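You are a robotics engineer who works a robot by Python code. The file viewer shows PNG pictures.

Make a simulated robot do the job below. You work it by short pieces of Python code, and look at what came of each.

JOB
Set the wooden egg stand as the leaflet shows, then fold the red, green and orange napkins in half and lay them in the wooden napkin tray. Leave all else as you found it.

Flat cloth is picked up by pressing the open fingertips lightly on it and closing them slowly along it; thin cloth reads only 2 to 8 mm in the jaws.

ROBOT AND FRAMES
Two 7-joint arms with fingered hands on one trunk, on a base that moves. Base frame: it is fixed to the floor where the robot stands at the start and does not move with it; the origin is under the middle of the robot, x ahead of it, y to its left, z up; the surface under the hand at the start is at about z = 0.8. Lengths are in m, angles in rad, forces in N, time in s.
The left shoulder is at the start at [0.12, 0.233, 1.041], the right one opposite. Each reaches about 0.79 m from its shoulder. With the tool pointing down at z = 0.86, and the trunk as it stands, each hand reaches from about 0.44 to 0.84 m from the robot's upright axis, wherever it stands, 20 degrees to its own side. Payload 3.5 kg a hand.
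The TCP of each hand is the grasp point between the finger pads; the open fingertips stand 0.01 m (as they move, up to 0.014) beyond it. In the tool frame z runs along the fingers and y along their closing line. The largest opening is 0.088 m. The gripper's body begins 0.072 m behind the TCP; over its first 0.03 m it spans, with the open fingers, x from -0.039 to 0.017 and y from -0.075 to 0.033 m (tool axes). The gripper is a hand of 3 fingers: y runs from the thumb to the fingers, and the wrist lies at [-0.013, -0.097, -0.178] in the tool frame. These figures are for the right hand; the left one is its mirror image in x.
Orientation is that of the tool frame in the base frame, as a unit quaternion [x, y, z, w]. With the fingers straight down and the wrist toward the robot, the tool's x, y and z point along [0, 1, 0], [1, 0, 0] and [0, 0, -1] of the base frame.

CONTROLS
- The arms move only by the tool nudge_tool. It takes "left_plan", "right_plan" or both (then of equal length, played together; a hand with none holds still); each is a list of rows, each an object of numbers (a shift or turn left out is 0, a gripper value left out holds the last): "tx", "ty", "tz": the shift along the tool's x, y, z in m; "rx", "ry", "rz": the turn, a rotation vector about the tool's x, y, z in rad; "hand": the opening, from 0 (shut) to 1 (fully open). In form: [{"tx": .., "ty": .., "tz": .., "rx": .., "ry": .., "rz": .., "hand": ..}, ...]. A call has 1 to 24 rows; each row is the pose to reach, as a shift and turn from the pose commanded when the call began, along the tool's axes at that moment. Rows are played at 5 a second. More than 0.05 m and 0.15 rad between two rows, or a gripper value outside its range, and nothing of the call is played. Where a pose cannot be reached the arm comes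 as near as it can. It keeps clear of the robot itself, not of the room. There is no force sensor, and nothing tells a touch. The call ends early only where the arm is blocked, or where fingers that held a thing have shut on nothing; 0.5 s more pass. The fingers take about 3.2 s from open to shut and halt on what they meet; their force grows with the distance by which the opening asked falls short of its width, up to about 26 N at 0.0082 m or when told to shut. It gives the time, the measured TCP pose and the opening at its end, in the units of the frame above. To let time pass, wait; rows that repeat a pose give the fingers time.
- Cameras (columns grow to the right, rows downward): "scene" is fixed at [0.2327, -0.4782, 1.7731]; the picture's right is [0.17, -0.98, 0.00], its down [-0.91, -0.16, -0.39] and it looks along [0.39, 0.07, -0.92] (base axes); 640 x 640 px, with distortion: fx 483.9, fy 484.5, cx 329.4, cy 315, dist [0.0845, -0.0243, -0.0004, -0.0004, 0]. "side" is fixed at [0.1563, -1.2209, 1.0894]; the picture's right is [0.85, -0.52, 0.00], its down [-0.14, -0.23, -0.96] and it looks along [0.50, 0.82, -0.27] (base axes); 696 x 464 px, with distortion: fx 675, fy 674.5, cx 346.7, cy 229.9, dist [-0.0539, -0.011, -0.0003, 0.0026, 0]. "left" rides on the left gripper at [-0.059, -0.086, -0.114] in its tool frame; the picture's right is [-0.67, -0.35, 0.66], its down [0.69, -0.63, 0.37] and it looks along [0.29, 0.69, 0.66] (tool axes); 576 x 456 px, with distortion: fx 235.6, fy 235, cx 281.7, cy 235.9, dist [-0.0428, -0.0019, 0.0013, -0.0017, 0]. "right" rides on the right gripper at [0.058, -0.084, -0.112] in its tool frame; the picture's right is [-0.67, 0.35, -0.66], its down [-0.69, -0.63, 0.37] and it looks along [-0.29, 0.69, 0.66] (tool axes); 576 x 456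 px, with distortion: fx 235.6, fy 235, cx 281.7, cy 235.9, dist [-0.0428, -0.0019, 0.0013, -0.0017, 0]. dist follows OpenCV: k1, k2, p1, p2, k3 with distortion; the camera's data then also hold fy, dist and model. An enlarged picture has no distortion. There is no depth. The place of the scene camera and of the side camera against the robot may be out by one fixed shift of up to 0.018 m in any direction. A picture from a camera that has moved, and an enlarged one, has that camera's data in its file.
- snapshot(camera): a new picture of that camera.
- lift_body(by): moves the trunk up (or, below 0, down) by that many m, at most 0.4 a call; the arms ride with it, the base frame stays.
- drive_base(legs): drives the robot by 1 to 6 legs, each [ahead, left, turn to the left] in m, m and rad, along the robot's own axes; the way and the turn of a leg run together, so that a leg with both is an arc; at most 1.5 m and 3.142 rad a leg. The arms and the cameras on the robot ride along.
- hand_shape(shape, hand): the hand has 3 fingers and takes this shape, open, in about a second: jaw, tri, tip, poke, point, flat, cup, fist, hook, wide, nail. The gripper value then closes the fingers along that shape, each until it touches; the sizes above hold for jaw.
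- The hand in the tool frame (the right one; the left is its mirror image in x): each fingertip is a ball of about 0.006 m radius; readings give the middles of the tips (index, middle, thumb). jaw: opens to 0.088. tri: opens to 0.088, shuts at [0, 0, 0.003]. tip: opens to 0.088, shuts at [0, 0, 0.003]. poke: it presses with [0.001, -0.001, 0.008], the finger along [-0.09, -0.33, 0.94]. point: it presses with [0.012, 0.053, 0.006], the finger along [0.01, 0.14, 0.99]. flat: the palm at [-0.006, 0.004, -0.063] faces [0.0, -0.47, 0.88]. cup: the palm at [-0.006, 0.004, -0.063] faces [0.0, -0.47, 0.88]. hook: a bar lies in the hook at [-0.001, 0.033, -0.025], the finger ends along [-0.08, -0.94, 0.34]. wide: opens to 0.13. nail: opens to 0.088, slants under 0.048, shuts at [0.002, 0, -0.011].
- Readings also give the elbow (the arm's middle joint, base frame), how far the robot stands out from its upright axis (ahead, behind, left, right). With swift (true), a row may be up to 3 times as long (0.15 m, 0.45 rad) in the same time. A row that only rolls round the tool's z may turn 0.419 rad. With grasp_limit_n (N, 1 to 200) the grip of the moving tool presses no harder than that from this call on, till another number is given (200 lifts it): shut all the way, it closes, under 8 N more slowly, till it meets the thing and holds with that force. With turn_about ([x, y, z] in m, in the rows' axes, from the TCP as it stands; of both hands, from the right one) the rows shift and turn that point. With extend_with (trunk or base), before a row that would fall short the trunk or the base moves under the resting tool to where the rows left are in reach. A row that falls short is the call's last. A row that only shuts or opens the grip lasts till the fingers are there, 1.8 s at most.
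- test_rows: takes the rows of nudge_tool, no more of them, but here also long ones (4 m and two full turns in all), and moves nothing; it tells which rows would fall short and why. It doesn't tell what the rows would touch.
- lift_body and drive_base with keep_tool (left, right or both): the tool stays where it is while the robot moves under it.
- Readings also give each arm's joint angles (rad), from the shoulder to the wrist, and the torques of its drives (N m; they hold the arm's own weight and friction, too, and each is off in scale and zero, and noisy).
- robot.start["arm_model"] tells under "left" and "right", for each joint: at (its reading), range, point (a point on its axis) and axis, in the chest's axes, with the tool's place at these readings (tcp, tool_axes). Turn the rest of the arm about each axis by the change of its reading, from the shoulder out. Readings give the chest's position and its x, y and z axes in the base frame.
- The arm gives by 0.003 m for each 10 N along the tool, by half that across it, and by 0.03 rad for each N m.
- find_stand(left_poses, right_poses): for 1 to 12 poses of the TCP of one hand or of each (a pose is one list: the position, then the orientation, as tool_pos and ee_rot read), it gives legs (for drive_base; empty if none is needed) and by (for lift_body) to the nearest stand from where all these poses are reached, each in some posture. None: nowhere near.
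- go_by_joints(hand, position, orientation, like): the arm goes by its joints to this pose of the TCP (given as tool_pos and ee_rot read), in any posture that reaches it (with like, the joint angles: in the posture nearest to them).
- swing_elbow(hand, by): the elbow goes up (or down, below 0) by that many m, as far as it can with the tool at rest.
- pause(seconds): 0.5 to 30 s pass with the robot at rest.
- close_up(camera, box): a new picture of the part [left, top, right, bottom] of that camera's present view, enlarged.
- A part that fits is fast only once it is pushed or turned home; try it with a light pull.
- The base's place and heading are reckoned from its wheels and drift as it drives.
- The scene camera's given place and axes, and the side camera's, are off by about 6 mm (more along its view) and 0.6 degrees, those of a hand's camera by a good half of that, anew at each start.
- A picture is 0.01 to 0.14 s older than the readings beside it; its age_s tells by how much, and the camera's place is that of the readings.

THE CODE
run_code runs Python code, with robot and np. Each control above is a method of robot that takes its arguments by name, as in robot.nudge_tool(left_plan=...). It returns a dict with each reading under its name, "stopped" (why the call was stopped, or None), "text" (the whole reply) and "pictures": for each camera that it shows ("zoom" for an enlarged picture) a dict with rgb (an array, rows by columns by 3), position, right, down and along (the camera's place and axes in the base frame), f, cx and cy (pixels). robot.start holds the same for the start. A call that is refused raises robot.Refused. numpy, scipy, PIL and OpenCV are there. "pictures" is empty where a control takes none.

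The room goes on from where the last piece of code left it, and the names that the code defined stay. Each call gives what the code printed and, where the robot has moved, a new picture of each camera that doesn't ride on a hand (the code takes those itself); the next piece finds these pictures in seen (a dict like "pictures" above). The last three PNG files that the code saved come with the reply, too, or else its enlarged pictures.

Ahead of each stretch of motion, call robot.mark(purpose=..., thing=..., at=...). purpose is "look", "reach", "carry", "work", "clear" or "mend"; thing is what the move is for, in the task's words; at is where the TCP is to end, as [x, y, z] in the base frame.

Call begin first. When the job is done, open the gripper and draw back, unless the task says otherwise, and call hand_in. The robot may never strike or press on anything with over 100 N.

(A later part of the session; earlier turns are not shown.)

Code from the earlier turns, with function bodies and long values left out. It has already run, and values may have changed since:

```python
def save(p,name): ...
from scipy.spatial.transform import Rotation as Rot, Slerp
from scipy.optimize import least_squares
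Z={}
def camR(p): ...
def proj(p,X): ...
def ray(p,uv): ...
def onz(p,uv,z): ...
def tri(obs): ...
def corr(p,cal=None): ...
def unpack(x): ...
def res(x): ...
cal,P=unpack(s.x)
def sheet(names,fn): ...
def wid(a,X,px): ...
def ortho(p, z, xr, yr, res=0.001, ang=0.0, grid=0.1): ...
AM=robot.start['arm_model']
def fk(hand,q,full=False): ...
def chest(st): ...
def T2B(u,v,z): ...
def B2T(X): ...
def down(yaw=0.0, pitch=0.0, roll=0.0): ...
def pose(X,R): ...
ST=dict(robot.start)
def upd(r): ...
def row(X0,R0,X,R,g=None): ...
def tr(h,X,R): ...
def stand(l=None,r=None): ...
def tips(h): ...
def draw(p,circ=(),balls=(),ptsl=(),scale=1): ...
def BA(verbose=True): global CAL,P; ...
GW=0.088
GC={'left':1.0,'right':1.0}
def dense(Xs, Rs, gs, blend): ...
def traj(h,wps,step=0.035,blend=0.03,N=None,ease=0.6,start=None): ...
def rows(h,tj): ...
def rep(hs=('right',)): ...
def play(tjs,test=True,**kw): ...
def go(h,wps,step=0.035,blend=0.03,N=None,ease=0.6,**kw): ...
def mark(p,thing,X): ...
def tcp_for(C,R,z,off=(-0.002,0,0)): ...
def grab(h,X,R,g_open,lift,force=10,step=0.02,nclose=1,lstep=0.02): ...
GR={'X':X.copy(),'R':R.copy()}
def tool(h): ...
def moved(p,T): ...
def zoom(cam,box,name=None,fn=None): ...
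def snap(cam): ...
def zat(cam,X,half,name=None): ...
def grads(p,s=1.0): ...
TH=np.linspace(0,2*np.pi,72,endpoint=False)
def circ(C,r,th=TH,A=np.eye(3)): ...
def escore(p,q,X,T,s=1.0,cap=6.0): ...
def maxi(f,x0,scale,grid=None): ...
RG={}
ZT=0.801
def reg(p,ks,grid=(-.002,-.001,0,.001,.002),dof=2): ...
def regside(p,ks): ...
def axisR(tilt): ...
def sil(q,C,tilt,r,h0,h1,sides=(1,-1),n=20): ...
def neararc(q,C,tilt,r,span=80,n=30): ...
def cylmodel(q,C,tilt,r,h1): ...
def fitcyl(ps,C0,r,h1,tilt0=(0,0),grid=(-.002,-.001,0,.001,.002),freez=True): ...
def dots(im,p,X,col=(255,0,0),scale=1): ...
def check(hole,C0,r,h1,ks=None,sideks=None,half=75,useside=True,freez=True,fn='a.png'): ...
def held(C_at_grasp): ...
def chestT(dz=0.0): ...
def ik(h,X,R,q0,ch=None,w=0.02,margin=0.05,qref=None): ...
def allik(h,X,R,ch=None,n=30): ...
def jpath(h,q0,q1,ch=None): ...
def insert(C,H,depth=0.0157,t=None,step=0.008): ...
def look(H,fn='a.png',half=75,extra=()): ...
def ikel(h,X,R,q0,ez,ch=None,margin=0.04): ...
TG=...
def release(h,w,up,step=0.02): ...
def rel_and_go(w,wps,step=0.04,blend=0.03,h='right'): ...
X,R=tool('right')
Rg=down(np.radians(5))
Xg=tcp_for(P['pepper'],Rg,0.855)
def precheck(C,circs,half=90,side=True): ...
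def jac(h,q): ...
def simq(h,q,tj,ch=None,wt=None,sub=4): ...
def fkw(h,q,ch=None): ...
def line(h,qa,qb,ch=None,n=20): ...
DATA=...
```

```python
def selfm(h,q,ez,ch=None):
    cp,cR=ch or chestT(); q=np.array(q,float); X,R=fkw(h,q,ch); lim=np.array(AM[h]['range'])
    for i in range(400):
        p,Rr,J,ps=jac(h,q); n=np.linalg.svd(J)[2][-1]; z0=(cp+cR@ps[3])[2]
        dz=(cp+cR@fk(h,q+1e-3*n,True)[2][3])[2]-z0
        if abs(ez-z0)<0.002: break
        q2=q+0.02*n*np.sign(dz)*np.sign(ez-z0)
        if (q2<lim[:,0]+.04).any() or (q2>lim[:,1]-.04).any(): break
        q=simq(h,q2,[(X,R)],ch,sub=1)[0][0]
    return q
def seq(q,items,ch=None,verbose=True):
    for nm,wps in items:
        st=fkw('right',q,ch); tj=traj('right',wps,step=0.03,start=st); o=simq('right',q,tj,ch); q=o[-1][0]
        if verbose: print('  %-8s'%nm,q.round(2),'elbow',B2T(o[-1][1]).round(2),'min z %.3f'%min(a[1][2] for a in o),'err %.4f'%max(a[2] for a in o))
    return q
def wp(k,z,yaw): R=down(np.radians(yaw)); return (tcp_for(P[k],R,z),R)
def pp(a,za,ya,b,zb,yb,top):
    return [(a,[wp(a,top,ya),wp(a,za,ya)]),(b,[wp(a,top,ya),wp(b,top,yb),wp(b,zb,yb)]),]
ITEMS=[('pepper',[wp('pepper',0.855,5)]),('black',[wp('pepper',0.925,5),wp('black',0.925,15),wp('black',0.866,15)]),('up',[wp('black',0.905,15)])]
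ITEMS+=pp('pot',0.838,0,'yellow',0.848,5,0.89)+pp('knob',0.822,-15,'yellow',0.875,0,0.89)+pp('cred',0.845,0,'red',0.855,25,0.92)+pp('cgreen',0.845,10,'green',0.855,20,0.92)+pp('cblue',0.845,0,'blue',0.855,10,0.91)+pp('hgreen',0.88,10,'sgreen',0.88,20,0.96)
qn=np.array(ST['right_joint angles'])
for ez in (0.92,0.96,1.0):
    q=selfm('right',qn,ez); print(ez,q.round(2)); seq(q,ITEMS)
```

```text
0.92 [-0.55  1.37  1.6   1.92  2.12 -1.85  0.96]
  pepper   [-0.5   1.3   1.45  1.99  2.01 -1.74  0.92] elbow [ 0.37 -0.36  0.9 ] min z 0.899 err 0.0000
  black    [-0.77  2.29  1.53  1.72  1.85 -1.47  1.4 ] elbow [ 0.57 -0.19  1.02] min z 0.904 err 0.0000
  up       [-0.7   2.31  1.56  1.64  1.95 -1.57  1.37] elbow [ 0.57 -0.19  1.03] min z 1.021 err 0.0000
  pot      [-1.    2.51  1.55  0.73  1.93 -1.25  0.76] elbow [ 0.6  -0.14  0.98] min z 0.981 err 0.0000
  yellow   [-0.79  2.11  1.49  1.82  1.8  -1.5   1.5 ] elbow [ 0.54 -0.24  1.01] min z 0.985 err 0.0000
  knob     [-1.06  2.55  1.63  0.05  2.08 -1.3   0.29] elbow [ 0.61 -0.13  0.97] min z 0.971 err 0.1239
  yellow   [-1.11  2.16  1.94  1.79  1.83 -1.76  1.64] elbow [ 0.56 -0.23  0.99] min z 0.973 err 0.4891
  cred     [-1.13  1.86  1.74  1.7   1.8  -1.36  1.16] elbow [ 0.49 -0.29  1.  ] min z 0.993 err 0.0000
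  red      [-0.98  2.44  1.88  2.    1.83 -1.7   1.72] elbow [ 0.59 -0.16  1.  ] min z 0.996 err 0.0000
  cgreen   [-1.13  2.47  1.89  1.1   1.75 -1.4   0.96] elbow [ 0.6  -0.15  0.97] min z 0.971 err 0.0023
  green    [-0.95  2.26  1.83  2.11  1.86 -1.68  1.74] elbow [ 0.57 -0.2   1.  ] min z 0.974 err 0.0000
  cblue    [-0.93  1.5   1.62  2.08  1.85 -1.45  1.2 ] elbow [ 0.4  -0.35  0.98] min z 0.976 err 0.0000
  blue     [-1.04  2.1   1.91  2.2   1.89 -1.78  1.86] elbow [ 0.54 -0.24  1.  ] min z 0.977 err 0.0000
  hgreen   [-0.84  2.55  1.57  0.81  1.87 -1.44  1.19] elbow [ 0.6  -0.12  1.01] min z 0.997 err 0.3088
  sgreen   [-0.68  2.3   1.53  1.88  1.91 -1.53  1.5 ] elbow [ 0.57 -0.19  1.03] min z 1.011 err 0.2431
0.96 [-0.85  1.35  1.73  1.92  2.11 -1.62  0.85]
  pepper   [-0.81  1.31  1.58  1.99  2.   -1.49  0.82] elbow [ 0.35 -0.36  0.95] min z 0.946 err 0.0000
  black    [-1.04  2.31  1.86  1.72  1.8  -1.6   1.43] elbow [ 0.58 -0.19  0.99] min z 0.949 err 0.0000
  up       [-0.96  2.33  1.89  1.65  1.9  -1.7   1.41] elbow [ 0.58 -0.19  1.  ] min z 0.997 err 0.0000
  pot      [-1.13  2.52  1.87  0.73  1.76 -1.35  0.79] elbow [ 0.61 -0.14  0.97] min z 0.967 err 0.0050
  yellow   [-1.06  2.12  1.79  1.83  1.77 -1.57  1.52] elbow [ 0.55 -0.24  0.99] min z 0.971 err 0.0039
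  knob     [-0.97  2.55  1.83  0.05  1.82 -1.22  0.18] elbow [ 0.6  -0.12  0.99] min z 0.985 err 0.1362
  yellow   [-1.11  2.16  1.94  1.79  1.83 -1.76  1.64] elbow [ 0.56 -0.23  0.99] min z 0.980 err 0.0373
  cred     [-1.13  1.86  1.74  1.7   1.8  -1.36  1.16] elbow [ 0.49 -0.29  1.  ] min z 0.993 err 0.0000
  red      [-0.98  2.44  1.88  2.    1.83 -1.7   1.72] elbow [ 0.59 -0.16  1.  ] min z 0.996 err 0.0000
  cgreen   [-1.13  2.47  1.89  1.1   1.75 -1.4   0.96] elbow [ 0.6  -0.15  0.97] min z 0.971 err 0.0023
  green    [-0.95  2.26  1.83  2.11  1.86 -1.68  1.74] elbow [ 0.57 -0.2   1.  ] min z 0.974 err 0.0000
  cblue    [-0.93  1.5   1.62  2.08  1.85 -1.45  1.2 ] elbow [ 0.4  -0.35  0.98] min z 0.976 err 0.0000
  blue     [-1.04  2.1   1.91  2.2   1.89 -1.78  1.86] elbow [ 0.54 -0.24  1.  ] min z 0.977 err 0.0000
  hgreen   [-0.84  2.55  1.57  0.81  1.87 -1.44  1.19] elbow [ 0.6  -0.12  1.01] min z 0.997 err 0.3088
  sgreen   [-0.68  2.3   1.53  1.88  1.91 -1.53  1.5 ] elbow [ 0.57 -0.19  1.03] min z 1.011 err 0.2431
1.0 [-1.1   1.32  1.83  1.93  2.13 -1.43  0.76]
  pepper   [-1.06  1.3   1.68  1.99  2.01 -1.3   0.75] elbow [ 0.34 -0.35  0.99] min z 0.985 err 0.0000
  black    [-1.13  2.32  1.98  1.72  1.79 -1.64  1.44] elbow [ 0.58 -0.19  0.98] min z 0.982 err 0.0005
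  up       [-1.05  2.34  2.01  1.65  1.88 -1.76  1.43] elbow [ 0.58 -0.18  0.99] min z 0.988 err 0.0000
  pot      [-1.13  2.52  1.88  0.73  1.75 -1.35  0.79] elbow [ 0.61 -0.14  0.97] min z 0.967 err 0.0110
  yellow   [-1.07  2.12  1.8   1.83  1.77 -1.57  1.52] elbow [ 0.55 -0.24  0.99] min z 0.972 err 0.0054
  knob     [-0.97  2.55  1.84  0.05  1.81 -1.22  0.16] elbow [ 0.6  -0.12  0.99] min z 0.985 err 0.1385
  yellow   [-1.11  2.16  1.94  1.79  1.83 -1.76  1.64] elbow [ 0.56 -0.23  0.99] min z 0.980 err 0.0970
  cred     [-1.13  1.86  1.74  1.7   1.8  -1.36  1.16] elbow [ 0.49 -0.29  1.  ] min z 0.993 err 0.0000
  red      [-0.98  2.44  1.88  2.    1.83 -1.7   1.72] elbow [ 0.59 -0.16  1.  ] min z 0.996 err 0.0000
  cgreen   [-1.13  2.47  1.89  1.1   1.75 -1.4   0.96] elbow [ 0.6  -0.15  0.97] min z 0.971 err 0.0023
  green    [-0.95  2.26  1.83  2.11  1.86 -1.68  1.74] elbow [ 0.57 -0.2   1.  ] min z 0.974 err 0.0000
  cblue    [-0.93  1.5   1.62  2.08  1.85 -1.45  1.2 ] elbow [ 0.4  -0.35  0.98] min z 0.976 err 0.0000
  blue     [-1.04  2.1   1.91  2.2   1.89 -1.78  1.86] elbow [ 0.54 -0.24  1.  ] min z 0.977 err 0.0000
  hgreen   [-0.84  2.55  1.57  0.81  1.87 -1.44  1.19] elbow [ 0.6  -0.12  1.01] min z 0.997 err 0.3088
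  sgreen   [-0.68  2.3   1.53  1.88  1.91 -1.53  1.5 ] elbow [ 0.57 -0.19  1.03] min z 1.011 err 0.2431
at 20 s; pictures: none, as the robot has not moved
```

```python
for ez,zt in ((0.96,0.90),(1.0,0.90),(1.04,0.90)):
    X,R=wp('pepper',zt,5)
    q,e,a,el=ikel('right',X,R,np.array([2.1,2.45,-1.35,2.,2.12,-1.56,0.86]),ez); print(ez,q.round(2),e,el.round(2))
    jpath('right',qn,q); seq(q,ITEMS)
```

```text
0.96 [ 2.27  2.51 -1.4   1.97  2.16 -1.61  0.78] 4.864661087926556e-09 [ 0.19 -0.45  0.96]
  0.0 [ 0.697 -0.239  0.9  ] [ 0.01 -0.   -1.  ] [ 0.42 -0.34  0.87]
  0.1 [ 0.726 -0.167  0.9  ] [ 0.   -0.03 -1.  ] [ 0.47 -0.33  0.88]
  0.2 [ 0.739 -0.11   0.908] [ 0.02 -0.1  -0.99] [ 0.5  -0.31  0.91]
  0.3 [ 0.744 -0.072  0.92 ] [ 0.06 -0.18 -0.98] [ 0.52 -0.29  0.94]
  0.4 [ 0.746 -0.056  0.934] [ 0.09 -0.26 -0.96] [ 0.52 -0.28  0.97]
  0.5 [ 0.747 -0.062  0.949] [ 0.12 -0.33 -0.94] [ 0.51 -0.28  1.  ]
  0.6 [ 0.745 -0.086  0.962] [ 0.12 -0.36 -0.92] [ 0.48 -0.29  1.03]
  0.7 [ 0.739 -0.125  0.97 ] [ 0.1  -0.36 -0.93] [ 0.45 -0.3   1.03]
  0.8 [ 0.728 -0.171  0.965] [ 0.07 -0.3  -0.95] [ 0.41 -0.31  1.03]
  0.9 [ 0.714 -0.212  0.942] [ 0.03 -0.18 -0.98] [ 0.38 -0.33  1.  ]
  1.0 [ 0.7   -0.239  0.9  ] [ 0. -0. -1.] [ 0.35 -0.34  0.96]
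  pepper   [ 2.31  2.55 -1.55  2.05  2.03 -1.47  0.74] elbow [ 0.35 -0.34  0.95] min z 0.947 err 0.0060
  black    [ 2.07  1.55 -1.24  1.89  1.83 -1.63  1.5 ] elbow [ 0.6  -0.2   0.99] min z 0.950 err 0.0000
  up       [ 2.16  1.53 -1.22  1.82  1.93 -1.73  1.49] elbow [ 0.6  -0.19  1.  ] min z 0.999 err 0.0000
  pot      [ 1.93  1.42 -1.23  1.05  1.75 -1.39  0.94] elbow [ 0.62 -0.17  0.96] min z 0.965 err 0.0000
  yellow   [ 2.01  1.74 -1.26  1.98  1.8  -1.59  1.56] elbow [ 0.56 -0.25  0.99] min z 0.969 err 0.0000
  knob     [ 1.91  1.4  -1.27  0.84  1.7  -1.37  1.  ] elbow [ 0.62 -0.17  0.96] min z 0.959 err 0.0000
  yellow   [ 2.09  1.71 -1.26  1.94  1.87 -1.75  1.68] elbow [ 0.56 -0.24  1.  ] min z 0.963 err 0.0000
  cred     [ 1.97  2.01 -1.36  1.83  1.82 -1.35  1.16] elbow [ 0.49 -0.29  1.  ] min z 0.996 err 0.0000
  red      [ 2.15  1.38 -1.22  2.16  1.87 -1.75  1.82] elbow [ 0.62 -0.16  1.  ] min z 0.997 err 0.0000
  cgreen   [ 1.93  1.42 -1.17  1.34  1.75 -1.46  1.07] elbow [ 0.62 -0.17  0.97] min z 0.966 err 0.0000
  green    [ 2.12  1.57 -1.2   2.27  1.9  -1.74  1.82] elbow [ 0.59 -0.21  1.  ] min z 0.969 err 0.0000
  cblue    [ 2.13  2.39 -1.46  2.17  1.88 -1.39  1.13] elbow [ 0.39 -0.33  0.98] min z 0.982 err 0.0000
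  blue     [ 2.02  1.74 -1.1   2.34  1.96 -1.82  1.91] elbow [ 0.56 -0.25  1.  ] min z 0.983 err 0.0000
  hgreen   [ 2.15  0.77 -1.12  0.75  1.6  -1.63  1.17] elbow [0.64 0.02 0.97] min z 0.975 err 0.0000
  sgreen   [ 2.    1.5  -1.03  2.04  1.92 -1.8   1.65] elbow [ 0.6  -0.19  0.99] min z 0.981 err 0.0000
1.0 [ 2.12  2.53 -1.33  1.97  2.18 -1.5   0.73] 6.796953982335843e-05 [ 0.18 -0.44  0.98]
  0.0 [ 0.697 -0.239  0.9  ] [ 0.01 -0.   -1.  ] [ 0.42 -0.34  0.87]
  0.1 [ 0.725 -0.167  0.899] [-0.   -0.03 -1.  ] [ 0.47 -0.33  0.88]
  0.2 [ 0.738 -0.109  0.905] [ 0.01 -0.09 -1.  ] [ 0.5  -0.31  0.91]
  0.3 [ 0.742 -0.07   0.914] [ 0.04 -0.17 -0.98] [ 0.52 -0.29  0.94]
  0.4 [ 0.744 -0.052  0.924] [ 0.07 -0.25 -0.97] [ 0.52 -0.28  0.97]
  0.5 [ 0.745 -0.056  0.936] [ 0.09 -0.31 -0.95] [ 0.51 -0.28  1.01]
  0.6 [ 0.745 -0.079  0.947] [ 0.09 -0.35 -0.93] [ 0.48 -0.28  1.03]
  0.7 [ 0.741 -0.116  0.955] [ 0.07 -0.34 -0.94] [ 0.45 -0.29  1.04]
  0.8 [ 0.731 -0.161  0.953] [ 0.05 -0.29 -0.96] [ 0.41 -0.31  1.04]
  0.9 [ 0.716 -0.206  0.936] [ 0.02 -0.17 -0.99] [ 0.38 -0.32  1.02]
  1.0 [ 0.7   -0.239  0.9  ] [-0. -0. -1.] [ 0.34 -0.33  0.98]
  pepper   [ 2.16  2.55 -1.49  2.05  2.05 -1.36  0.69] elbow [ 0.34 -0.34  0.97] min z 0.969 err 0.0077
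  black    [ 1.94  1.52 -1.07  1.89  1.83 -1.7   1.52] elbow [ 0.6  -0.2   0.98] min z 0.972 err 0.0000
  up       [ 2.03  1.5  -1.06  1.82  1.93 -1.81  1.51] elbow [ 0.6  -0.19  0.99] min z 0.984 err 0.0000
  pot      [ 1.84  1.39 -1.05  1.05  1.69 -1.46  0.95] elbow [ 0.62 -0.17  0.95] min z 0.951 err 0.0000
  yellow   [ 1.85  1.73 -1.08  1.98  1.8  -1.64  1.57] elbow [ 0.56 -0.25  0.98] min z 0.955 err 0.0000
  knob     [ 1.83  1.38 -1.09  0.84  1.63 -1.43  1.  ] elbow [ 0.62 -0.17  0.95] min z 0.947 err 0.0000
  yellow   [ 1.94  1.7  -1.08  1.94  1.88 -1.8   1.69] elbow [ 0.57 -0.24  0.99] min z 0.952 err 0.0000
  cred     [ 1.8   2.01 -1.2   1.83  1.83 -1.33  1.16] elbow [ 0.49 -0.29  1.  ] min z 0.990 err 0.0000
  red      [ 2.02  1.35 -1.07  2.16  1.89 -1.85  1.84] elbow [ 0.63 -0.15  0.98] min z 0.981 err 0.0000
  cgreen   [ 1.81  1.38 -0.98  1.33  1.71 -1.55  1.09] elbow [ 0.62 -0.17  0.95] min z 0.948 err 0.0000
  green    [ 1.98  1.55 -1.03  2.26  1.92 -1.82  1.84] elbow [ 0.6  -0.2   0.99] min z 0.952 err 0.0000
  cblue    [ 1.96  2.4  -1.36  2.17  1.89 -1.3   1.1 ] elbow [ 0.38 -0.33  1.  ] min z 0.987 err 0.0000
  blue     [ 1.84  1.71 -0.89  2.33  1.98 -1.88  1.93] elbow [ 0.56 -0.24  0.99] min z 0.986 err 0.0000
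  hgreen   [ 2.1   0.75 -0.97  0.75  1.5  -1.69  1.16] elbow [0.64 0.02 0.96] min z 0.964 err 0.0000
  sgreen   [ 1.85  1.45 -0.83  2.03  1.94 -1.92  1.68] elbow [ 0.61 -0.19  0.96] min z 0.965 err 0.0000
1.04 [ 2.11  2.53 -1.33  1.97  2.18 -1.5   0.72] 0.0002011069588808751 [ 0.18 -0.44  0.98]
  0.0 [ 0.697 -0.239  0.9  ] [ 0.01 -0.   -1.  ] [ 0.42 -0.34  0.87]
  0.1 [ 0.725 -0.167  0.899] [-0.   -0.03 -1.  ] [ 0.47 -0.33  0.88]
  0.2 [ 0.738 -0.109  0.905] [ 0.01 -0.09 -1.  ] [ 0.5  -0.31  0.91]
  0.3 [ 0.742 -0.07   0.913] [ 0.04 -0.17 -0.98] [ 0.52 -0.29  0.94]
  0.4 [ 0.744 -0.052  0.924] [ 0.07 -0.25 -0.97] [ 0.52 -0.28  0.97]
  0.5 [ 0.745 -0.056  0.935] [ 0.08 -0.31 -0.95] [ 0.51 -0.28  1.01]
  0.6 [ 0.745 -0.078  0.946] [ 0.09 -0.35 -0.93] [ 0.48 -0.28  1.03]
  0.7 [ 0.741 -0.115  0.954] [ 0.07 -0.34 -0.94] [ 0.45 -0.29  1.04]
  0.8 [ 0.731 -0.161  0.952] [ 0.04 -0.28 -0.96] [ 0.41 -0.31  1.04]
  0.9 [ 0.717 -0.205  0.935] [ 0.02 -0.17 -0.99] [ 0.38 -0.32  1.02]
  1.0 [ 0.7   -0.239  0.9  ] [-0. -0. -1.] [ 0.34 -0.33  0.98]
  pepper   [ 2.15  2.55 -1.49  2.05  2.05 -1.36  0.69] elbow [ 0.34 -0.34  0.97] min z 0.970 err 0.0078
  black    [ 1.94  1.52 -1.06  1.89  1.83 -1.71  1.52] elbow [ 0.6  -0.2   0.98] min z 0.973 err 0.0000
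  up       [ 2.03  1.5  -1.05  1.82  1.93 -1.81  1.51] elbow [ 0.6  -0.19  0.99] min z 0.984 err 0.0000
  pot      [ 1.83  1.39 -1.04  1.05  1.69 -1.46  0.95] elbow [ 0.62 -0.17  0.95] min z 0.950 err 0.0000
  yellow   [ 1.85  1.73 -1.07  1.98  1.8  -1.64  1.57] elbow [ 0.56 -0.25  0.98] min z 0.955 err 0.0000
  knob     [ 1.82  1.38 -1.08  0.83  1.62 -1.43  1.  ] elbow [ 0.62 -0.17  0.95] min z 0.947 err 0.0000
  yellow   [ 1.93  1.7  -1.07  1.94  1.88 -1.8   1.69] elbow [ 0.57 -0.24  0.99] min z 0.952 err 0.0000
  cred     [ 1.79  2.01 -1.19  1.83  1.83 -1.33  1.16] elbow [ 0.49 -0.29  1.  ] min z 0.990 err 0.0000
  red      [ 2.02  1.35 -1.06  2.16  1.89 -1.85  1.84] elbow [ 0.63 -0.15  0.98] min z 0.980 err 0.0000
  cgreen   [ 1.81  1.38 -0.97  1.33  1.7  -1.55  1.09] elbow [ 0.62 -0.17  0.95] min z 0.948 err 0.0000
  green    [ 1.97  1.54 -1.03  2.26  1.92 -1.82  1.84] elbow [ 0.6  -0.2   0.99] min z 0.951 err 0.0000
  cblue    [ 1.95  2.4  -1.35  2.17  1.89 -1.29  1.1 ] elbow [ 0.38 -0.33  1.  ] min z 0.987 err 0.0000
  blue     [ 1.83  1.71 -0.88  2.33  1.98 -1.88  1.94] elbow [ 0.56 -0.24  0.99] min z 0.985 err 0.0000
  hgreen   [ 2.1   0.75 -0.96  0.75  1.5  -1.7   1.16] elbow [0.64 0.02 0.96] min z 0.964 err 0.0000
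  sgreen   [ 1.84  1.45 -0.83  2.03  1.94 -1.92  1.68] elbow [ 0.61 -0.19  0.96] min z 0.964 err 0.0000
at 20 s; pictures: none, as the robot has not moved
```

```python
qa=selfm('right',qn,0.91)
qa=seq(qa,[('down',[wp('pepper',0.855,5)]),('up',[wp('pepper',0.925,5)])])
for zt,yaw,ez in((0.92,15,1.0),(0.93,15,0.98)):
    X,R=wp('black',zt,yaw); qb,e,a,el=ikel('right',X,R,np.array([2.1,1.5,-1.22,1.82,1.93,-1.73,1.49]),ez); print(qb.round(2),e)
    jpath('right',qa,qb)
```

```text
down     [-0.42  1.29  1.42  1.99  2.02 -1.82  0.95] elbow [ 0.38 -0.36  0.89] min z 0.886 err 0.0000
  up       [-0.5   1.43  1.64  1.85  2.2  -1.99  1.02] elbow [ 0.4  -0.35  0.92] min z 0.893 err 0.0000
[ 2.11  1.5  -1.1   1.79  1.97 -1.82  1.5 ] 1.0871779400274181e-08
  0.0 [ 0.7   -0.239  0.925] [ 0.  0. -1.] [ 0.4  -0.35  0.92]
  0.1 [ 0.721 -0.209  0.892] [-0.04  0.1  -0.99] [ 0.43 -0.35  0.9 ]
  0.2 [ 0.741 -0.168  0.868] [-0.09  0.17 -0.98] [ 0.46 -0.33  0.88]
  0.3 [ 0.759 -0.122  0.853] [-0.13  0.21 -0.97] [ 0.49 -0.32  0.87]
  0.4 [ 0.772 -0.073  0.846] [-0.16  0.22 -0.96] [ 0.52 -0.29  0.86]
  0.5 [ 0.781 -0.026  0.847] [-0.18  0.21 -0.96] [ 0.55 -0.27  0.87]
  0.6 [0.786 0.015 0.854] [-0.18  0.18 -0.97] [ 0.57 -0.25  0.89]
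  0.7 [0.789 0.05  0.866] [-0.16  0.14 -0.98] [ 0.59 -0.23  0.91]
  0.8 [0.792 0.075 0.881] [-0.12  0.09 -0.99] [ 0.6  -0.21  0.94]
  0.9 [0.795 0.09  0.899] [-0.06  0.04 -1.  ] [ 0.6  -0.2   0.97]
  1.0 [0.799 0.095 0.92 ] [ 0.  0. -1.] [ 0.6  -0.19  1.  ]
[ 1.96  1.44 -0.86  1.76  1.99 -1.99  1.55] 3.257354417656551e-08
  0.0 [ 0.7   -0.239  0.925] [ 0.  0. -1.] [ 0.4  -0.35  0.92]
  0.1 [ 0.719 -0.215  0.895] [-0.04  0.09 -0.99] [ 0.42 -0.35  0.9 ]
  0.2 [ 0.738 -0.182  0.871] [-0.08  0.16 -0.98] [ 0.45 -0.34  0.88]
  0.3 [ 0.755 -0.142  0.856] [-0.12  0.2  -0.97] [ 0.48 -0.32  0.86]
  0.4 [ 0.77  -0.097  0.849] [-0.15  0.22 -0.96] [ 0.51 -0.3   0.86]
  0.5 [ 0.781 -0.052  0.849] [-0.17  0.22 -0.96] [ 0.54 -0.28  0.86]
  0.6 [ 0.789 -0.01   0.856] [-0.17  0.19 -0.97] [ 0.57 -0.25  0.87]
  0.7 [0.793 0.028 0.869] [-0.16  0.15 -0.98] [ 0.59 -0.23  0.89]
  0.8 [0.795 0.059 0.885] [-0.12  0.1  -0.99] [ 0.6  -0.21  0.92]
  0.9 [0.797 0.081 0.906] [-0.07  0.05 -1.  ] [ 0.61 -0.19  0.95]
  1.0 [0.799 0.095 0.93 ] [ 0.  0. -1.] [ 0.61 -0.18  0.98]
at 20 s; pictures: none, as the robot has not moved
```

```python
qa=selfm('right',qn,0.91)
qa=seq(qa,ITEMS[:2]+[('up',[wp('black',0.915,15)])])
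for zt,yaw,ez in((0.90,0,1.0),(0.90,0,1.03)):
    X,R=wp('pot',zt,yaw); X=X+T2B(-0.02,0,0); qb,e,a,el=ikel('right',X,R,np.array([2.1,1.5,-1.22,1.2,1.93,-1.4,1.0]),ez); print(qb.round(2),e)
    jpath('right',qa,qb)
```

```text
pepper   [-0.42  1.29  1.42  1.99  2.02 -1.82  0.95] elbow [ 0.38 -0.36  0.89] min z 0.886 err 0.0000
  black    [-0.69  2.3   1.43  1.72  1.86 -1.43  1.39] elbow [ 0.57 -0.19  1.02] min z 0.892 err 0.0000
  up       [-0.61  2.32  1.47  1.62  1.98 -1.56  1.35] elbow [ 0.57 -0.18  1.04] min z 1.027 err 0.0000
[ 2.16  1.46 -1.39  1.09  1.86 -1.51  0.98] 1.0733381778526401e-08
  0.0 [0.799 0.095 0.915] [-0. -0. -1.] [ 0.57 -0.18  1.04]
  0.1 [0.83  0.024 0.95 ] [ 0.08 -0.02 -1.  ] [ 0.54 -0.21  1.05]
  0.2 [ 0.849 -0.051  0.971] [ 0.13 -0.01 -0.99] [ 0.52 -0.24  1.05]
  0.3 [ 0.861 -0.117  0.973] [ 0.14  0.03 -0.99] [ 0.51 -0.26  1.03]
  0.4 [ 0.871 -0.166  0.955] [ 0.13  0.08 -0.99] [ 0.51 -0.28  1.01]
  0.5 [ 0.882 -0.19   0.924] [ 0.09  0.14 -0.99] [ 0.52 -0.28  0.99]
  0.6 [ 0.897 -0.187  0.891] [ 0.04  0.18 -0.98] [ 0.53 -0.28  0.97]
  0.7 [ 0.914 -0.163  0.866] [-0.01  0.2  -0.98] [ 0.55 -0.26  0.96]
  0.8 [ 0.931 -0.125  0.857] [-0.04  0.17 -0.98] [ 0.58 -0.24  0.96]
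  0.9 [ 0.945 -0.084  0.867] [-0.04  0.1  -0.99] [ 0.6  -0.21  0.97]
  1.0 [ 0.956 -0.05   0.9  ] [ 0.  0. -1.] [ 0.61 -0.18  1.  ]
[ 2.43  1.46 -1.84  1.09  1.99 -1.34  0.93] 4.067457816003452e-08
  0.0 [0.799 0.095 0.915] [-0. -0. -1.] [ 0.57 -0.18  1.04]
  0.1 [0.83  0.021 0.946] [ 0.07 -0.02 -1.  ] [ 0.54 -0.21  1.05]
  0.2 [ 0.85  -0.055  0.962] [ 0.1   0.01 -0.99] [ 0.52 -0.24  1.05]
  0.3 [ 0.862 -0.121  0.956] [ 0.11  0.06 -0.99] [ 0.51 -0.26  1.03]
  0.4 [ 0.873 -0.165  0.931] [ 0.08  0.13 -0.99] [ 0.51 -0.28  1.01]
  0.5 [ 0.885 -0.18   0.894] [ 0.04  0.2  -0.98] [ 0.52 -0.28  0.98]
  0.6 [ 0.9   -0.167  0.859] [-0.02  0.25 -0.97] [ 0.54 -0.27  0.97]
  0.7 [ 0.917 -0.136  0.837] [-0.07  0.25 -0.97] [ 0.56 -0.25  0.96]
  0.8 [ 0.932 -0.098  0.834] [-0.09  0.21 -0.97] [ 0.58 -0.23  0.97]
  0.9 [ 0.945 -0.066  0.854] [-0.07  0.12 -0.99] [ 0.6  -0.2   0.99]
  1.0 [ 0.956 -0.05   0.9  ] [-0. -0. -1.] [ 0.6  -0.17  1.03]
at 20 s; pictures: none, as the robot has not moved
```

```python
for yaw in (-10,-20,-30):
    X,R=wp('pepper',0.897,yaw)
    q,e,a,el=ikel('right',X,R,np.array([2.1,2.45,-1.35,2.,2.12,-1.56,0.86]),0.97); print(yaw,q.round(2),e)
    seq(q,[('pepper',[wp('pepper',0.855,yaw)]),('black',[wp('pepper',0.925,yaw),wp('black',0.925,15),wp('black',0.866,15)])]+ITEMS[2:6])
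    if yaw==-20: jpath('right',qn,q); qT,XT,RT=q,X,R
```

```text
-10 [ 2.2   2.5  -1.36  2.05  2.04 -1.66  1.14] 1.6168569741408633e-08
  pepper   [ 2.23  2.54 -1.51  2.12  1.91 -1.53  1.12] elbow [ 0.35 -0.34  0.96] min z 0.959 err 0.0000
  black    [ 2.03  1.54 -1.18  1.89  1.83 -1.65  1.5 ] elbow [ 0.6  -0.2   0.99] min z 0.962 err 0.0000
  up       [ 2.11  1.52 -1.16  1.82  1.93 -1.75  1.5 ] elbow [ 0.6  -0.19  1.  ] min z 0.994 err 0.0000
  pot      [ 1.9   1.41 -1.17  1.05  1.73 -1.41  0.94] elbow [ 0.62 -0.17  0.96] min z 0.960 err 0.0000
  yellow   [ 1.96  1.74 -1.2   1.98  1.8  -1.61  1.56] elbow [ 0.56 -0.25  0.99] min z 0.964 err 0.0000
  knob     [ 1.88  1.4  -1.21  0.84  1.68 -1.39  1.  ] elbow [ 0.62 -0.17  0.95] min z 0.955 err 0.0000
-20 [ 2.22  2.46 -1.36  2.08  2.   -1.79  1.4 ] 3.473439549182347e-08
  pepper   [ 2.25  2.51 -1.51  2.15  1.87 -1.66  1.38] elbow [ 0.35 -0.34  0.96] min z 0.960 err 0.0000
  black    [ 2.06  1.55 -1.22  1.89  1.83 -1.64  1.5 ] elbow [ 0.6  -0.2   0.99] min z 0.962 err 0.0000
  up       [ 2.14  1.53 -1.2   1.82  1.93 -1.74  1.49] elbow [ 0.6  -0.19  1.  ] min z 0.997 err 0.0000
  pot      [ 1.92  1.41 -1.21  1.05  1.74 -1.4   0.94] elbow [ 0.62 -0.17  0.96] min z 0.963 err 0.0000
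  yellow   [ 1.99  1.74 -1.24  1.98  1.8  -1.6   1.56] elbow [ 0.56 -0.25  0.99] min z 0.967 err 0.0000
  knob     [ 1.9   1.4  -1.25  0.84  1.69 -1.38  1.  ] elbow [ 0.62 -0.17  0.96] min z 0.957 err 0.0000
  0.0 [ 0.697 -0.239  0.9  ] [ 0.01 -0.   -1.  ] [ 0.42 -0.34  0.87]
  0.1 [ 0.726 -0.17   0.899] [ 0.   -0.03 -1.  ] [ 0.47 -0.33  0.88]
  0.2 [ 0.74  -0.115  0.906] [ 0.02 -0.08 -1.  ] [ 0.5  -0.31  0.9 ]
  0.3 [ 0.746 -0.077  0.917] [ 0.05 -0.16 -0.99] [ 0.52 -0.29  0.93]
  0.4 [ 0.748 -0.061  0.93 ] [ 0.08 -0.24 -0.97] [ 0.52 -0.28  0.97]
  0.5 [ 0.749 -0.066  0.944] [ 0.1  -0.3  -0.95] [ 0.51 -0.28  1.  ]
  0.6 [ 0.748 -0.089  0.956] [ 0.11 -0.33 -0.94] [ 0.49 -0.28  1.02]
  0.7 [ 0.743 -0.125  0.963] [ 0.09 -0.33 -0.94] [ 0.46 -0.29  1.03]
  0.8 [ 0.732 -0.169  0.958] [ 0.07 -0.28 -0.96] [ 0.42 -0.31  1.03]
  0.9 [ 0.717 -0.211  0.937] [ 0.03 -0.17 -0.99] [ 0.39 -0.32  1.01]
  1.0 [ 0.701 -0.239  0.897] [ 0.  0. -1.] [ 0.37 -0.34  0.97]
-30 [ 2.25  2.42 -1.37  2.09  2.01 -1.96  1.67] 5.9200325563023755e-08
  pepper   [ 2.27  2.47 -1.52  2.16  1.86 -1.82  1.66] elbow [ 0.37 -0.34  0.96] min z 0.960 err 0.0000
  black    [ 2.09  1.55 -1.26  1.89  1.83 -1.62  1.5 ] elbow [ 0.59 -0.2   1.  ] min z 0.962 err 0.0000
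  up       [ 2.18  1.53 -1.24  1.82  1.93 -1.72  1.48] elbow [ 0.59 -0.2   1.01] min z 1.001 err 0.0000
  pot      [ 1.95  1.42 -1.25  1.05  1.76 -1.38  0.94] elbow [ 0.62 -0.17  0.97] min z 0.967 err 0.0000
  yellow   [ 2.03  1.74 -1.28  1.98  1.8  -1.59  1.56] elbow [ 0.56 -0.25  0.99] min z 0.971 err 0.0000
  knob     [ 1.93  1.4  -1.29  0.84  1.71 -1.36  0.99] elbow [ 0.62 -0.17  0.96] min z 0.960 err 0.0000
at 20 s; pictures: none, as the robot has not moved
```

```python
mark('reach','pepper shaker',XT-[0,0,0.042])
pz=pose(XT,RT)
r=upd(robot.go_by_joints(hand='right',position=pz[:3],orientation=pz[3:],like=[float(a) for a in qT])); rep()
precheck(P['pepper']-[0,0,0.02],[(P['pepper'],0.0105),(np.r_[P['pepper'][:2],ZT],0.016)])
```

```text
right uvz [ 0.7004 -0.2395  0.897 ] yaw -20.0 tilt [-0.002  0.007 -1.   ] w 0.0543 q [ 2.13  2.49 -1.29  2.07  2.03 -1.74  1.37] elbow [ 0.355 -0.334  0.981]
stopped None t 23.2
[(454, 576, 3), (460, 696, 3)]
at 23 s; pictures: scene, side, a.png
```

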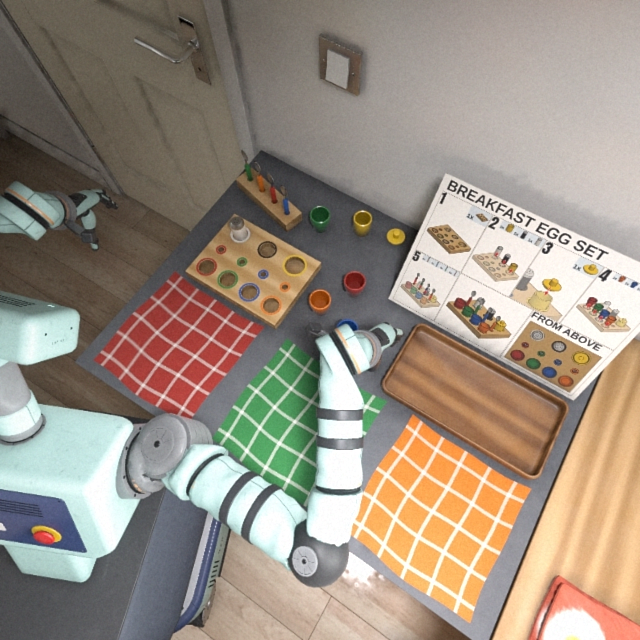

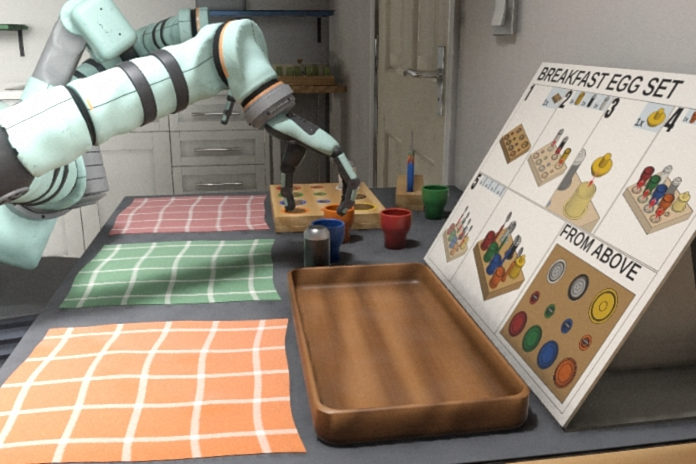

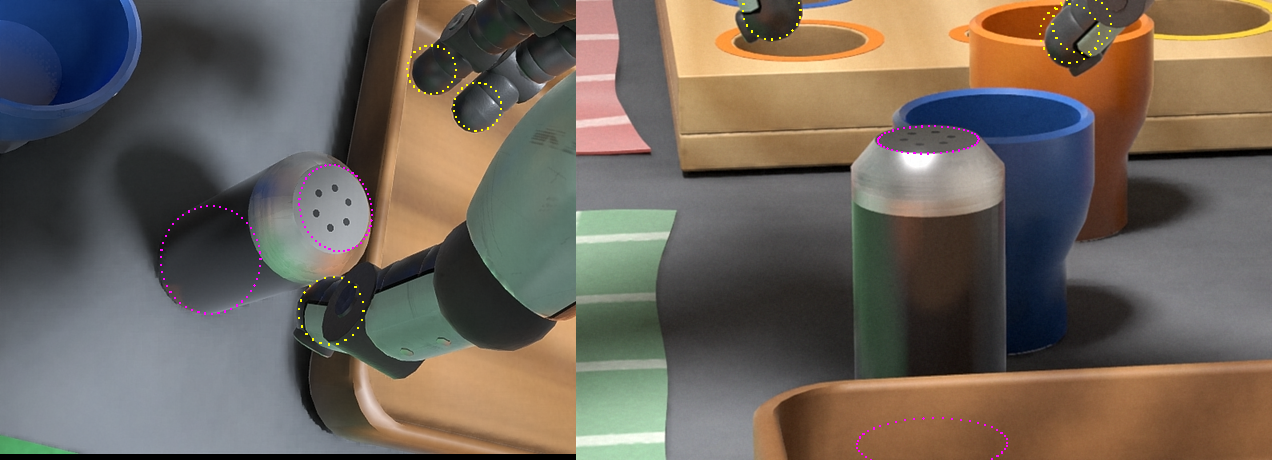

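```python
_play=play
def play(tjs,test=True,minel=0.90,**kw):
    for h,tj in tjs.items():
        o=simq(h,ST[h+'_joint angles'],tj); mz=min(a[1][2] for a in o)
        if mz<minel: raise RuntimeError('elbow would sink to %.3f'%mz)
    return _play(tjs,test,**kw)
OFF=(-0.002,-0.0007,0)
def grip(X,R,w,force=10,step=0.02):
    global GR
    grab('right',X,R,w,0,force=force,step=step); X_,R_=tool('right'); GR={'X':X_.copy(),'R':R_.copy()}; print(ST['right_fingertips'])
Xg=tcp_for(P['pepper'],RT,0.855,OFF)
grip(Xg,RT,0.05)
assert 0.02<ST['right_gripper_width']<0.033
Rp=down(np.radians(10)); Xp=tcp_for(RG['black'][0],Rp,GR['X'][2]+0.0267+0.007,OFF)
mark('carry','pepper shaker',Xp-[0,0,0.023])
X=GR['X']
go('right',[(np.r_[X[:2],0.93],RT),(np.r_[Xp[:2],0.925]+T2B(0,-0.015,0),Rp),(Xp,Rp)],step=0.035,blend=0.022)
C,t=check('black',held(np.r_[P['pepper'][:2],ZT]),0.016,0.035)
```

```text
right uvz [ 0.701  -0.2395  0.8554] yaw -19.9 tilt [ 0.001 -0.001 -1.   ] w 0.0243 q [ 2.14  2.52 -1.44  2.15  1.88 -1.6   1.36] elbow [ 0.346 -0.336  0.972]
stopped None t 25.9
[[0.006, 0.0169, 0.0049], [-0.0099, 0.0163, 0.0029], [-0.0004, -0.0218, 0.0018]]
right uvz [0.8007 0.0957 0.8869] yaw 10.1 tilt [ 0.001 -0.007 -1.   ] w 0.022 q [ 2.02  1.5  -1.06  1.86  1.9  -1.86  1.65] elbow [ 0.604 -0.191  0.986]
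stopped None t 29.8
cam shifts [-0.0009  0.0009  0.    ] [-0.0003  0.     -0.    ]
foot-hole uvz [-0.0001  0.0002  0.005 ] tilt deg [ 0.2 -0.4]
[(454, 576, 3), (460, 696, 3)]
at 30 s; pictures: scene, side, a.png
```

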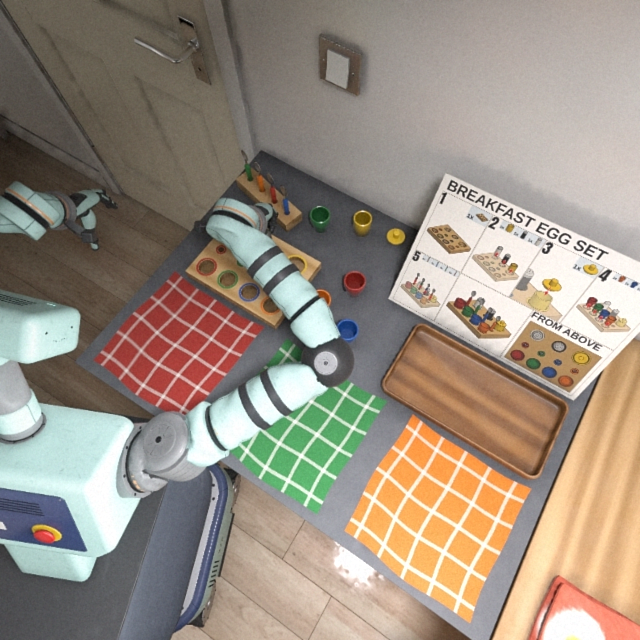

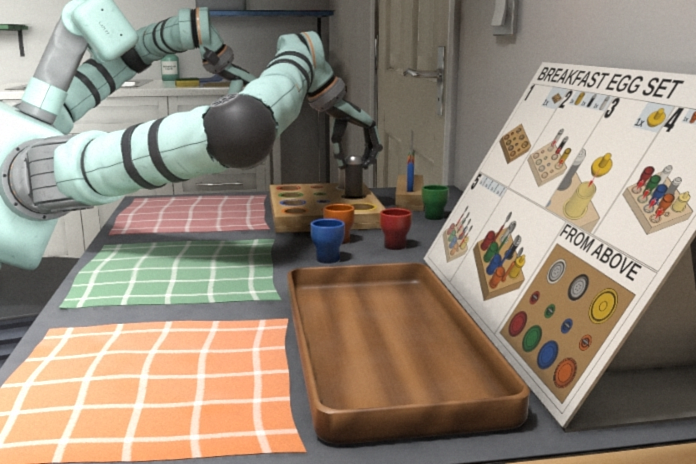

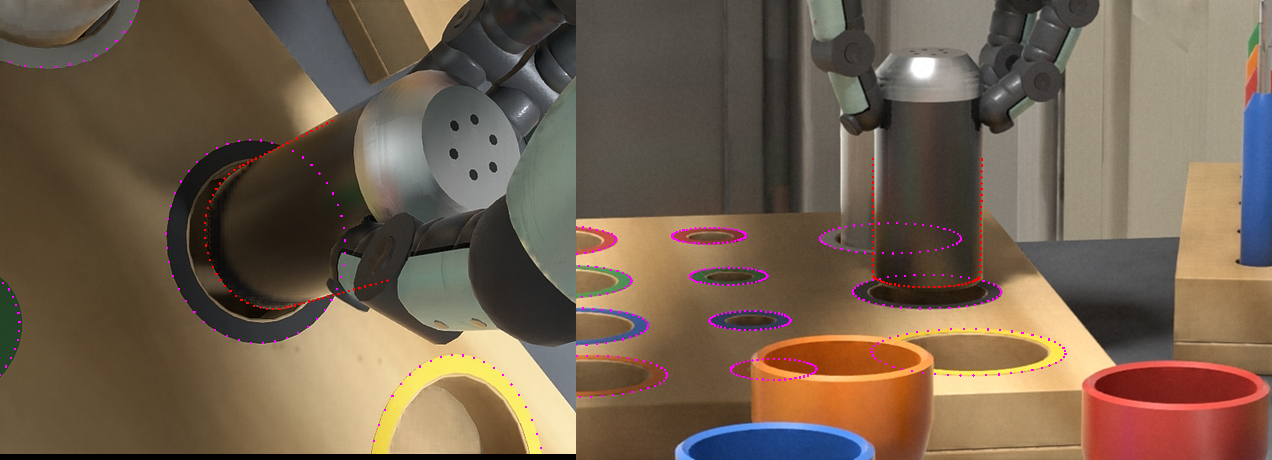

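```python
print(ST['right_fingertips'])
insert(C,RG['black'][0]); print(ST['right_fingertips'])
look(RG['black'][0],extra=[(RG['black'][0]+[0,0,0.0675-0.016],0.0105)])
```

```text
[[0.0042, 0.0165, 0.0036], [-0.0091, 0.016, 0.0034], [0.0002, -0.0223, 0.0026]]
right uvz [0.8009 0.0956 0.8673] yaw 10.1 tilt [ 0.002 -0.005 -1.   ] w 0.022 q [ 1.97  1.5  -1.06  1.89  1.85 -1.81  1.66] elbow [ 0.603 -0.195  0.979]
stopped None t 31.5
[[0.0042, 0.0165, 0.0036], [-0.0091, 0.016, 0.0034], [0.0002, -0.0223, 0.0026]]
[(454, 576, 3), (460, 696, 3)]
at 31 s; pictures: scene, side, a.png
```

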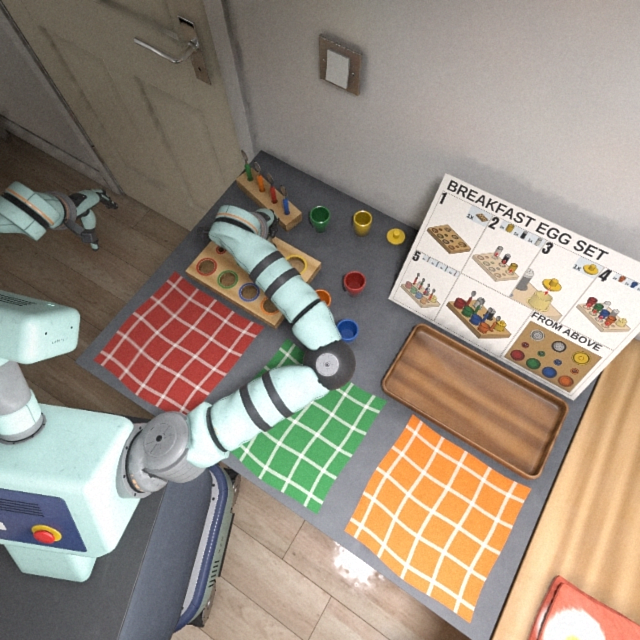

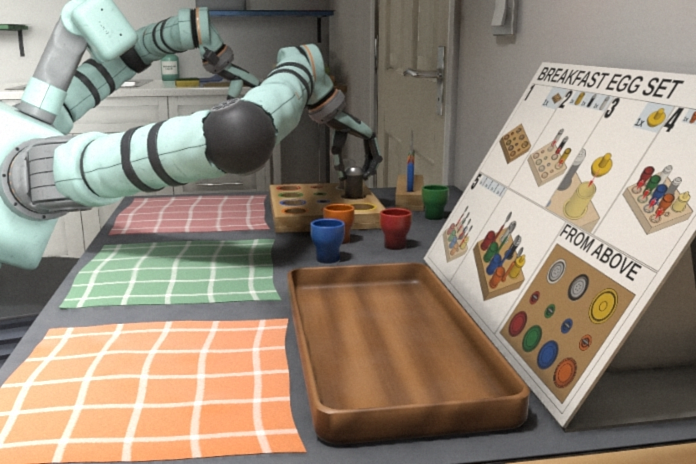

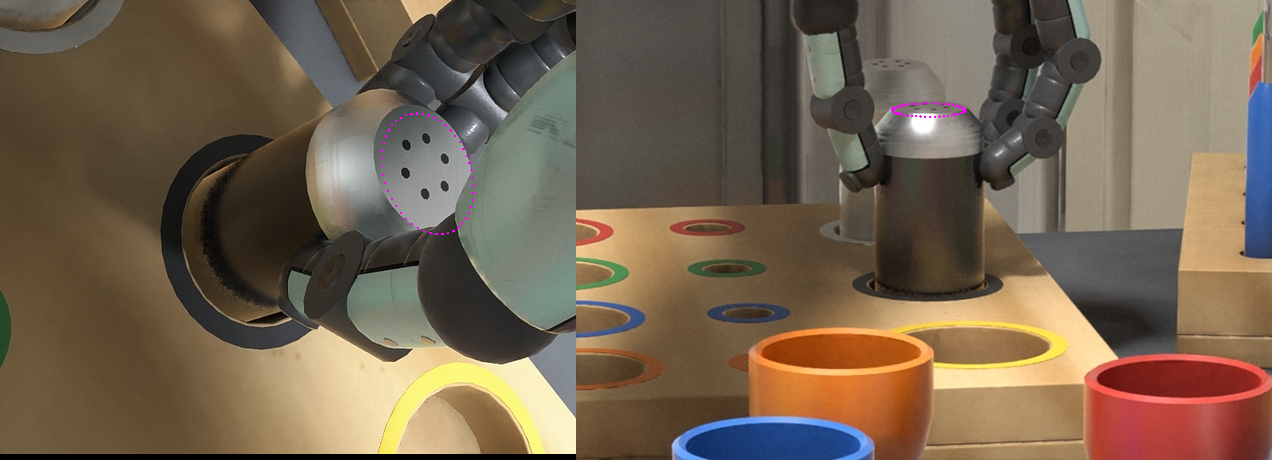

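```python
def letgo(thing,w,ups=(0.008,0.022,0.04)):
    X,R=tool('right'); mark('clear',thing,X+[0,0,ups[-1]]); GC['right']=w/GW
    play({'right':[(X,R,w/GW)]+[(X+[0,0,d],R,w/GW) for d in ups]})
    return tool('right')
X,R=letgo('pepper shaker',0.05)
Rg=down(np.radians(-3)); Xg=tcp_for(P['pot'],Rg,0.836,OFF)
mark('reach','yellow pot',Xg)
go('right',[(T2B(0.84,0.01,0.915),None,0.056),(Xg+T2B(-0.01,0,0.06),Rg,0.062),(Xg+[0,0,0.035],Rg,0.062)],step=0.04,blend=0.04)
precheck(P['pot']-[0,0,0.01],[(P['pot'],0.021),(np.r_[P['pot'][:2],ZT],0.021)])
zat('right',P['knob'],50,'R_lid'); sheet([draw(Z['R_lid'],[(P['knob'],0.007),(np.r_[P['knob'][:2],0.81],0.021)])],'b.png')
```

```text
right uvz [0.8008 0.0953 0.906 ] yaw 10.1 tilt [ 0.002 -0.005 -1.   ] w 0.0492 q [ 2.06  1.48 -1.05  1.82  1.95 -1.91  1.65] elbow [ 0.604 -0.187  0.991]
stopped None t 33.7
right uvz [ 0.9762 -0.0494  0.8705] yaw -2.9 tilt [-0.002  0.001 -1.   ] w 0.0617 q [ 1.9   1.37 -0.98  1.02  1.68 -1.61  1.02] elbow [ 0.623 -0.165  0.96 ]
stopped None t 36.6
[(454, 576, 3), (460, 696, 3)]
[(454, 576, 3)]
at 37 s; pictures: scene, side, a.png, b.png
```

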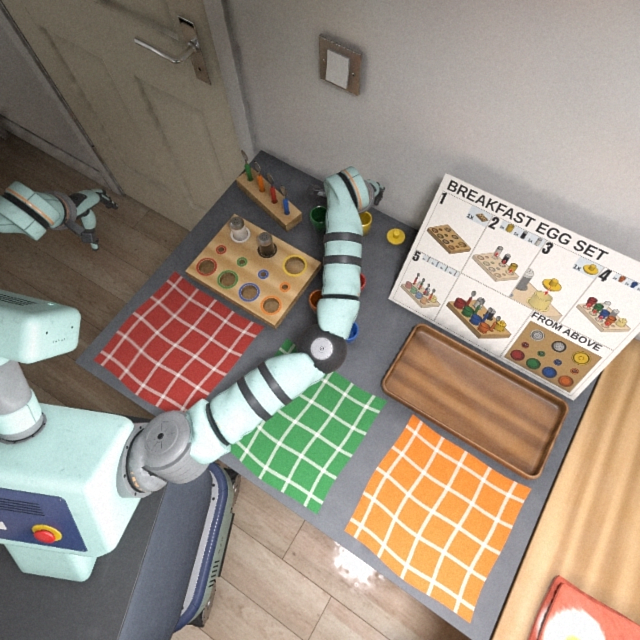

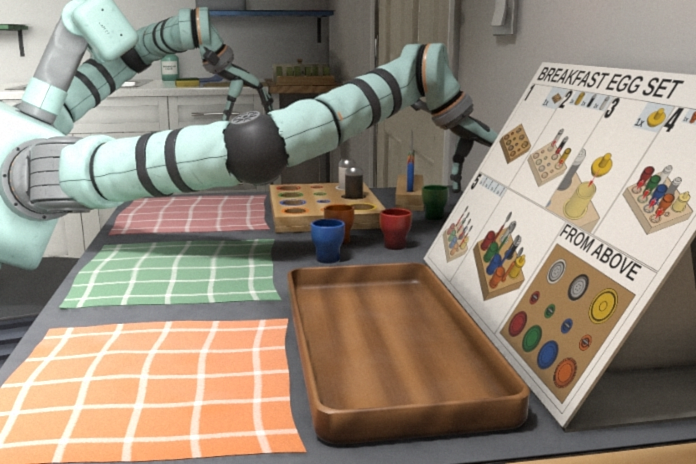

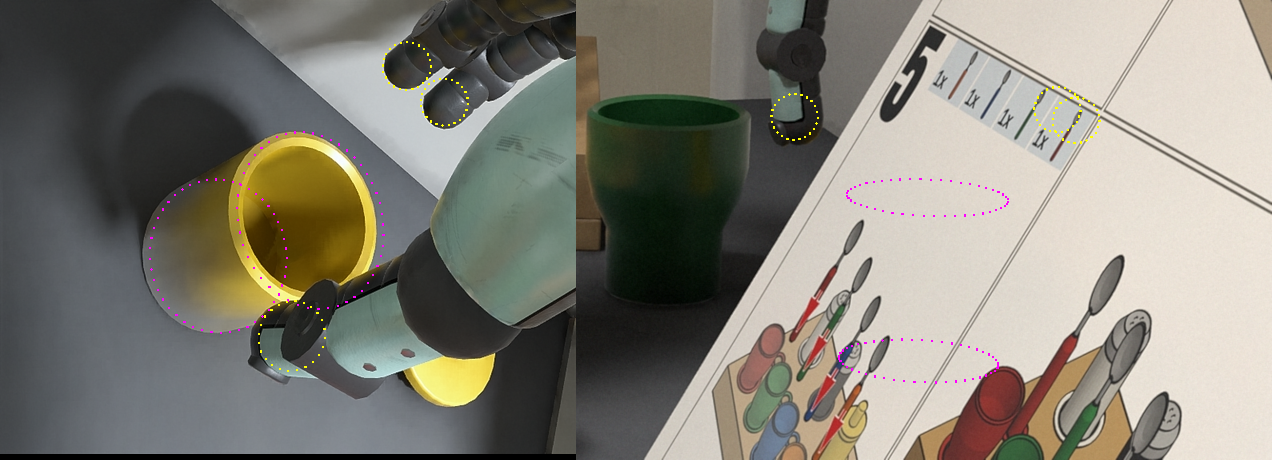

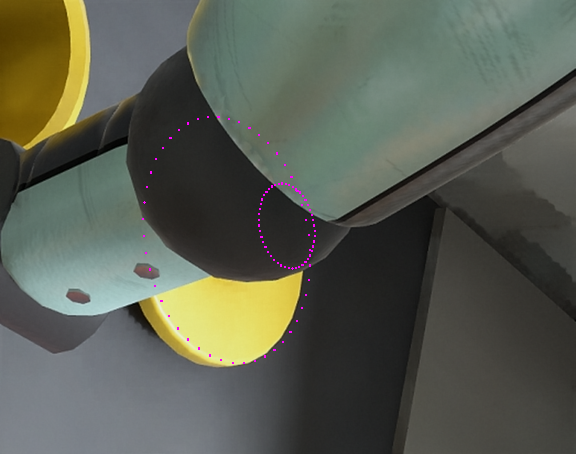

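```python
a=Z['pa']; q=corr(a)
print('wall',B2T(onz(q,[(212,0),(330,104),(440,197)],ZT)).round(4))
def fitrim(p,C0,r,z=None,freer=False,th=TH,grid=(-.002,-.001,0,.001,.002)):
    q=corr(p)
    f=lambda x,s: escore(p,q,*circ([x[0],x[1],C0[2]],x[2] if freer else r,th),s)
    x=maxi(f,[C0[0],C0[1],r] if freer else C0[:2],0.0003,grid); return np.r_[x[:2],C0[2]],(x[2] if freer else r)
def fpot(x,s):
    C=np.r_[x[:2],ZT]
    return escore(a,q,*cylmodel(q,C,(0,0),x[3],0.04),s)+escore(a,q,*circ([x[0],x[1],x[2]],x[3]-0.0037),s)
x=maxi(fpot,[P['pot'][0],P['pot'][1],0.845,0.021],0.0003,(-.002,-.001,0,.001,.002)); print(B2T(x[:3]).round(4),x[3],B2T(P['pot']).round(4))
POT=x[:3].copy(); RP=x[3]
sheet([dots(draw(a,[(POT,RP),(POT,RP-0.0037)],scale=2),a,cylmodel(q,np.r_[x[:2],ZT],(0,0),x[3],0.04)[0],scale=2)],'a.png')
```

```text
wall [[ 1.0412 -0.0065  0.801 ]
 [ 1.0414 -0.0589  0.801 ]
 [ 1.0431 -0.1143  0.801 ]]
[ 0.9749 -0.0504  0.8454] 0.02100400857029095 [ 0.9759 -0.0522  0.8459]
[(908, 1152, 3)]
at 37 s; pictures: a.png
```

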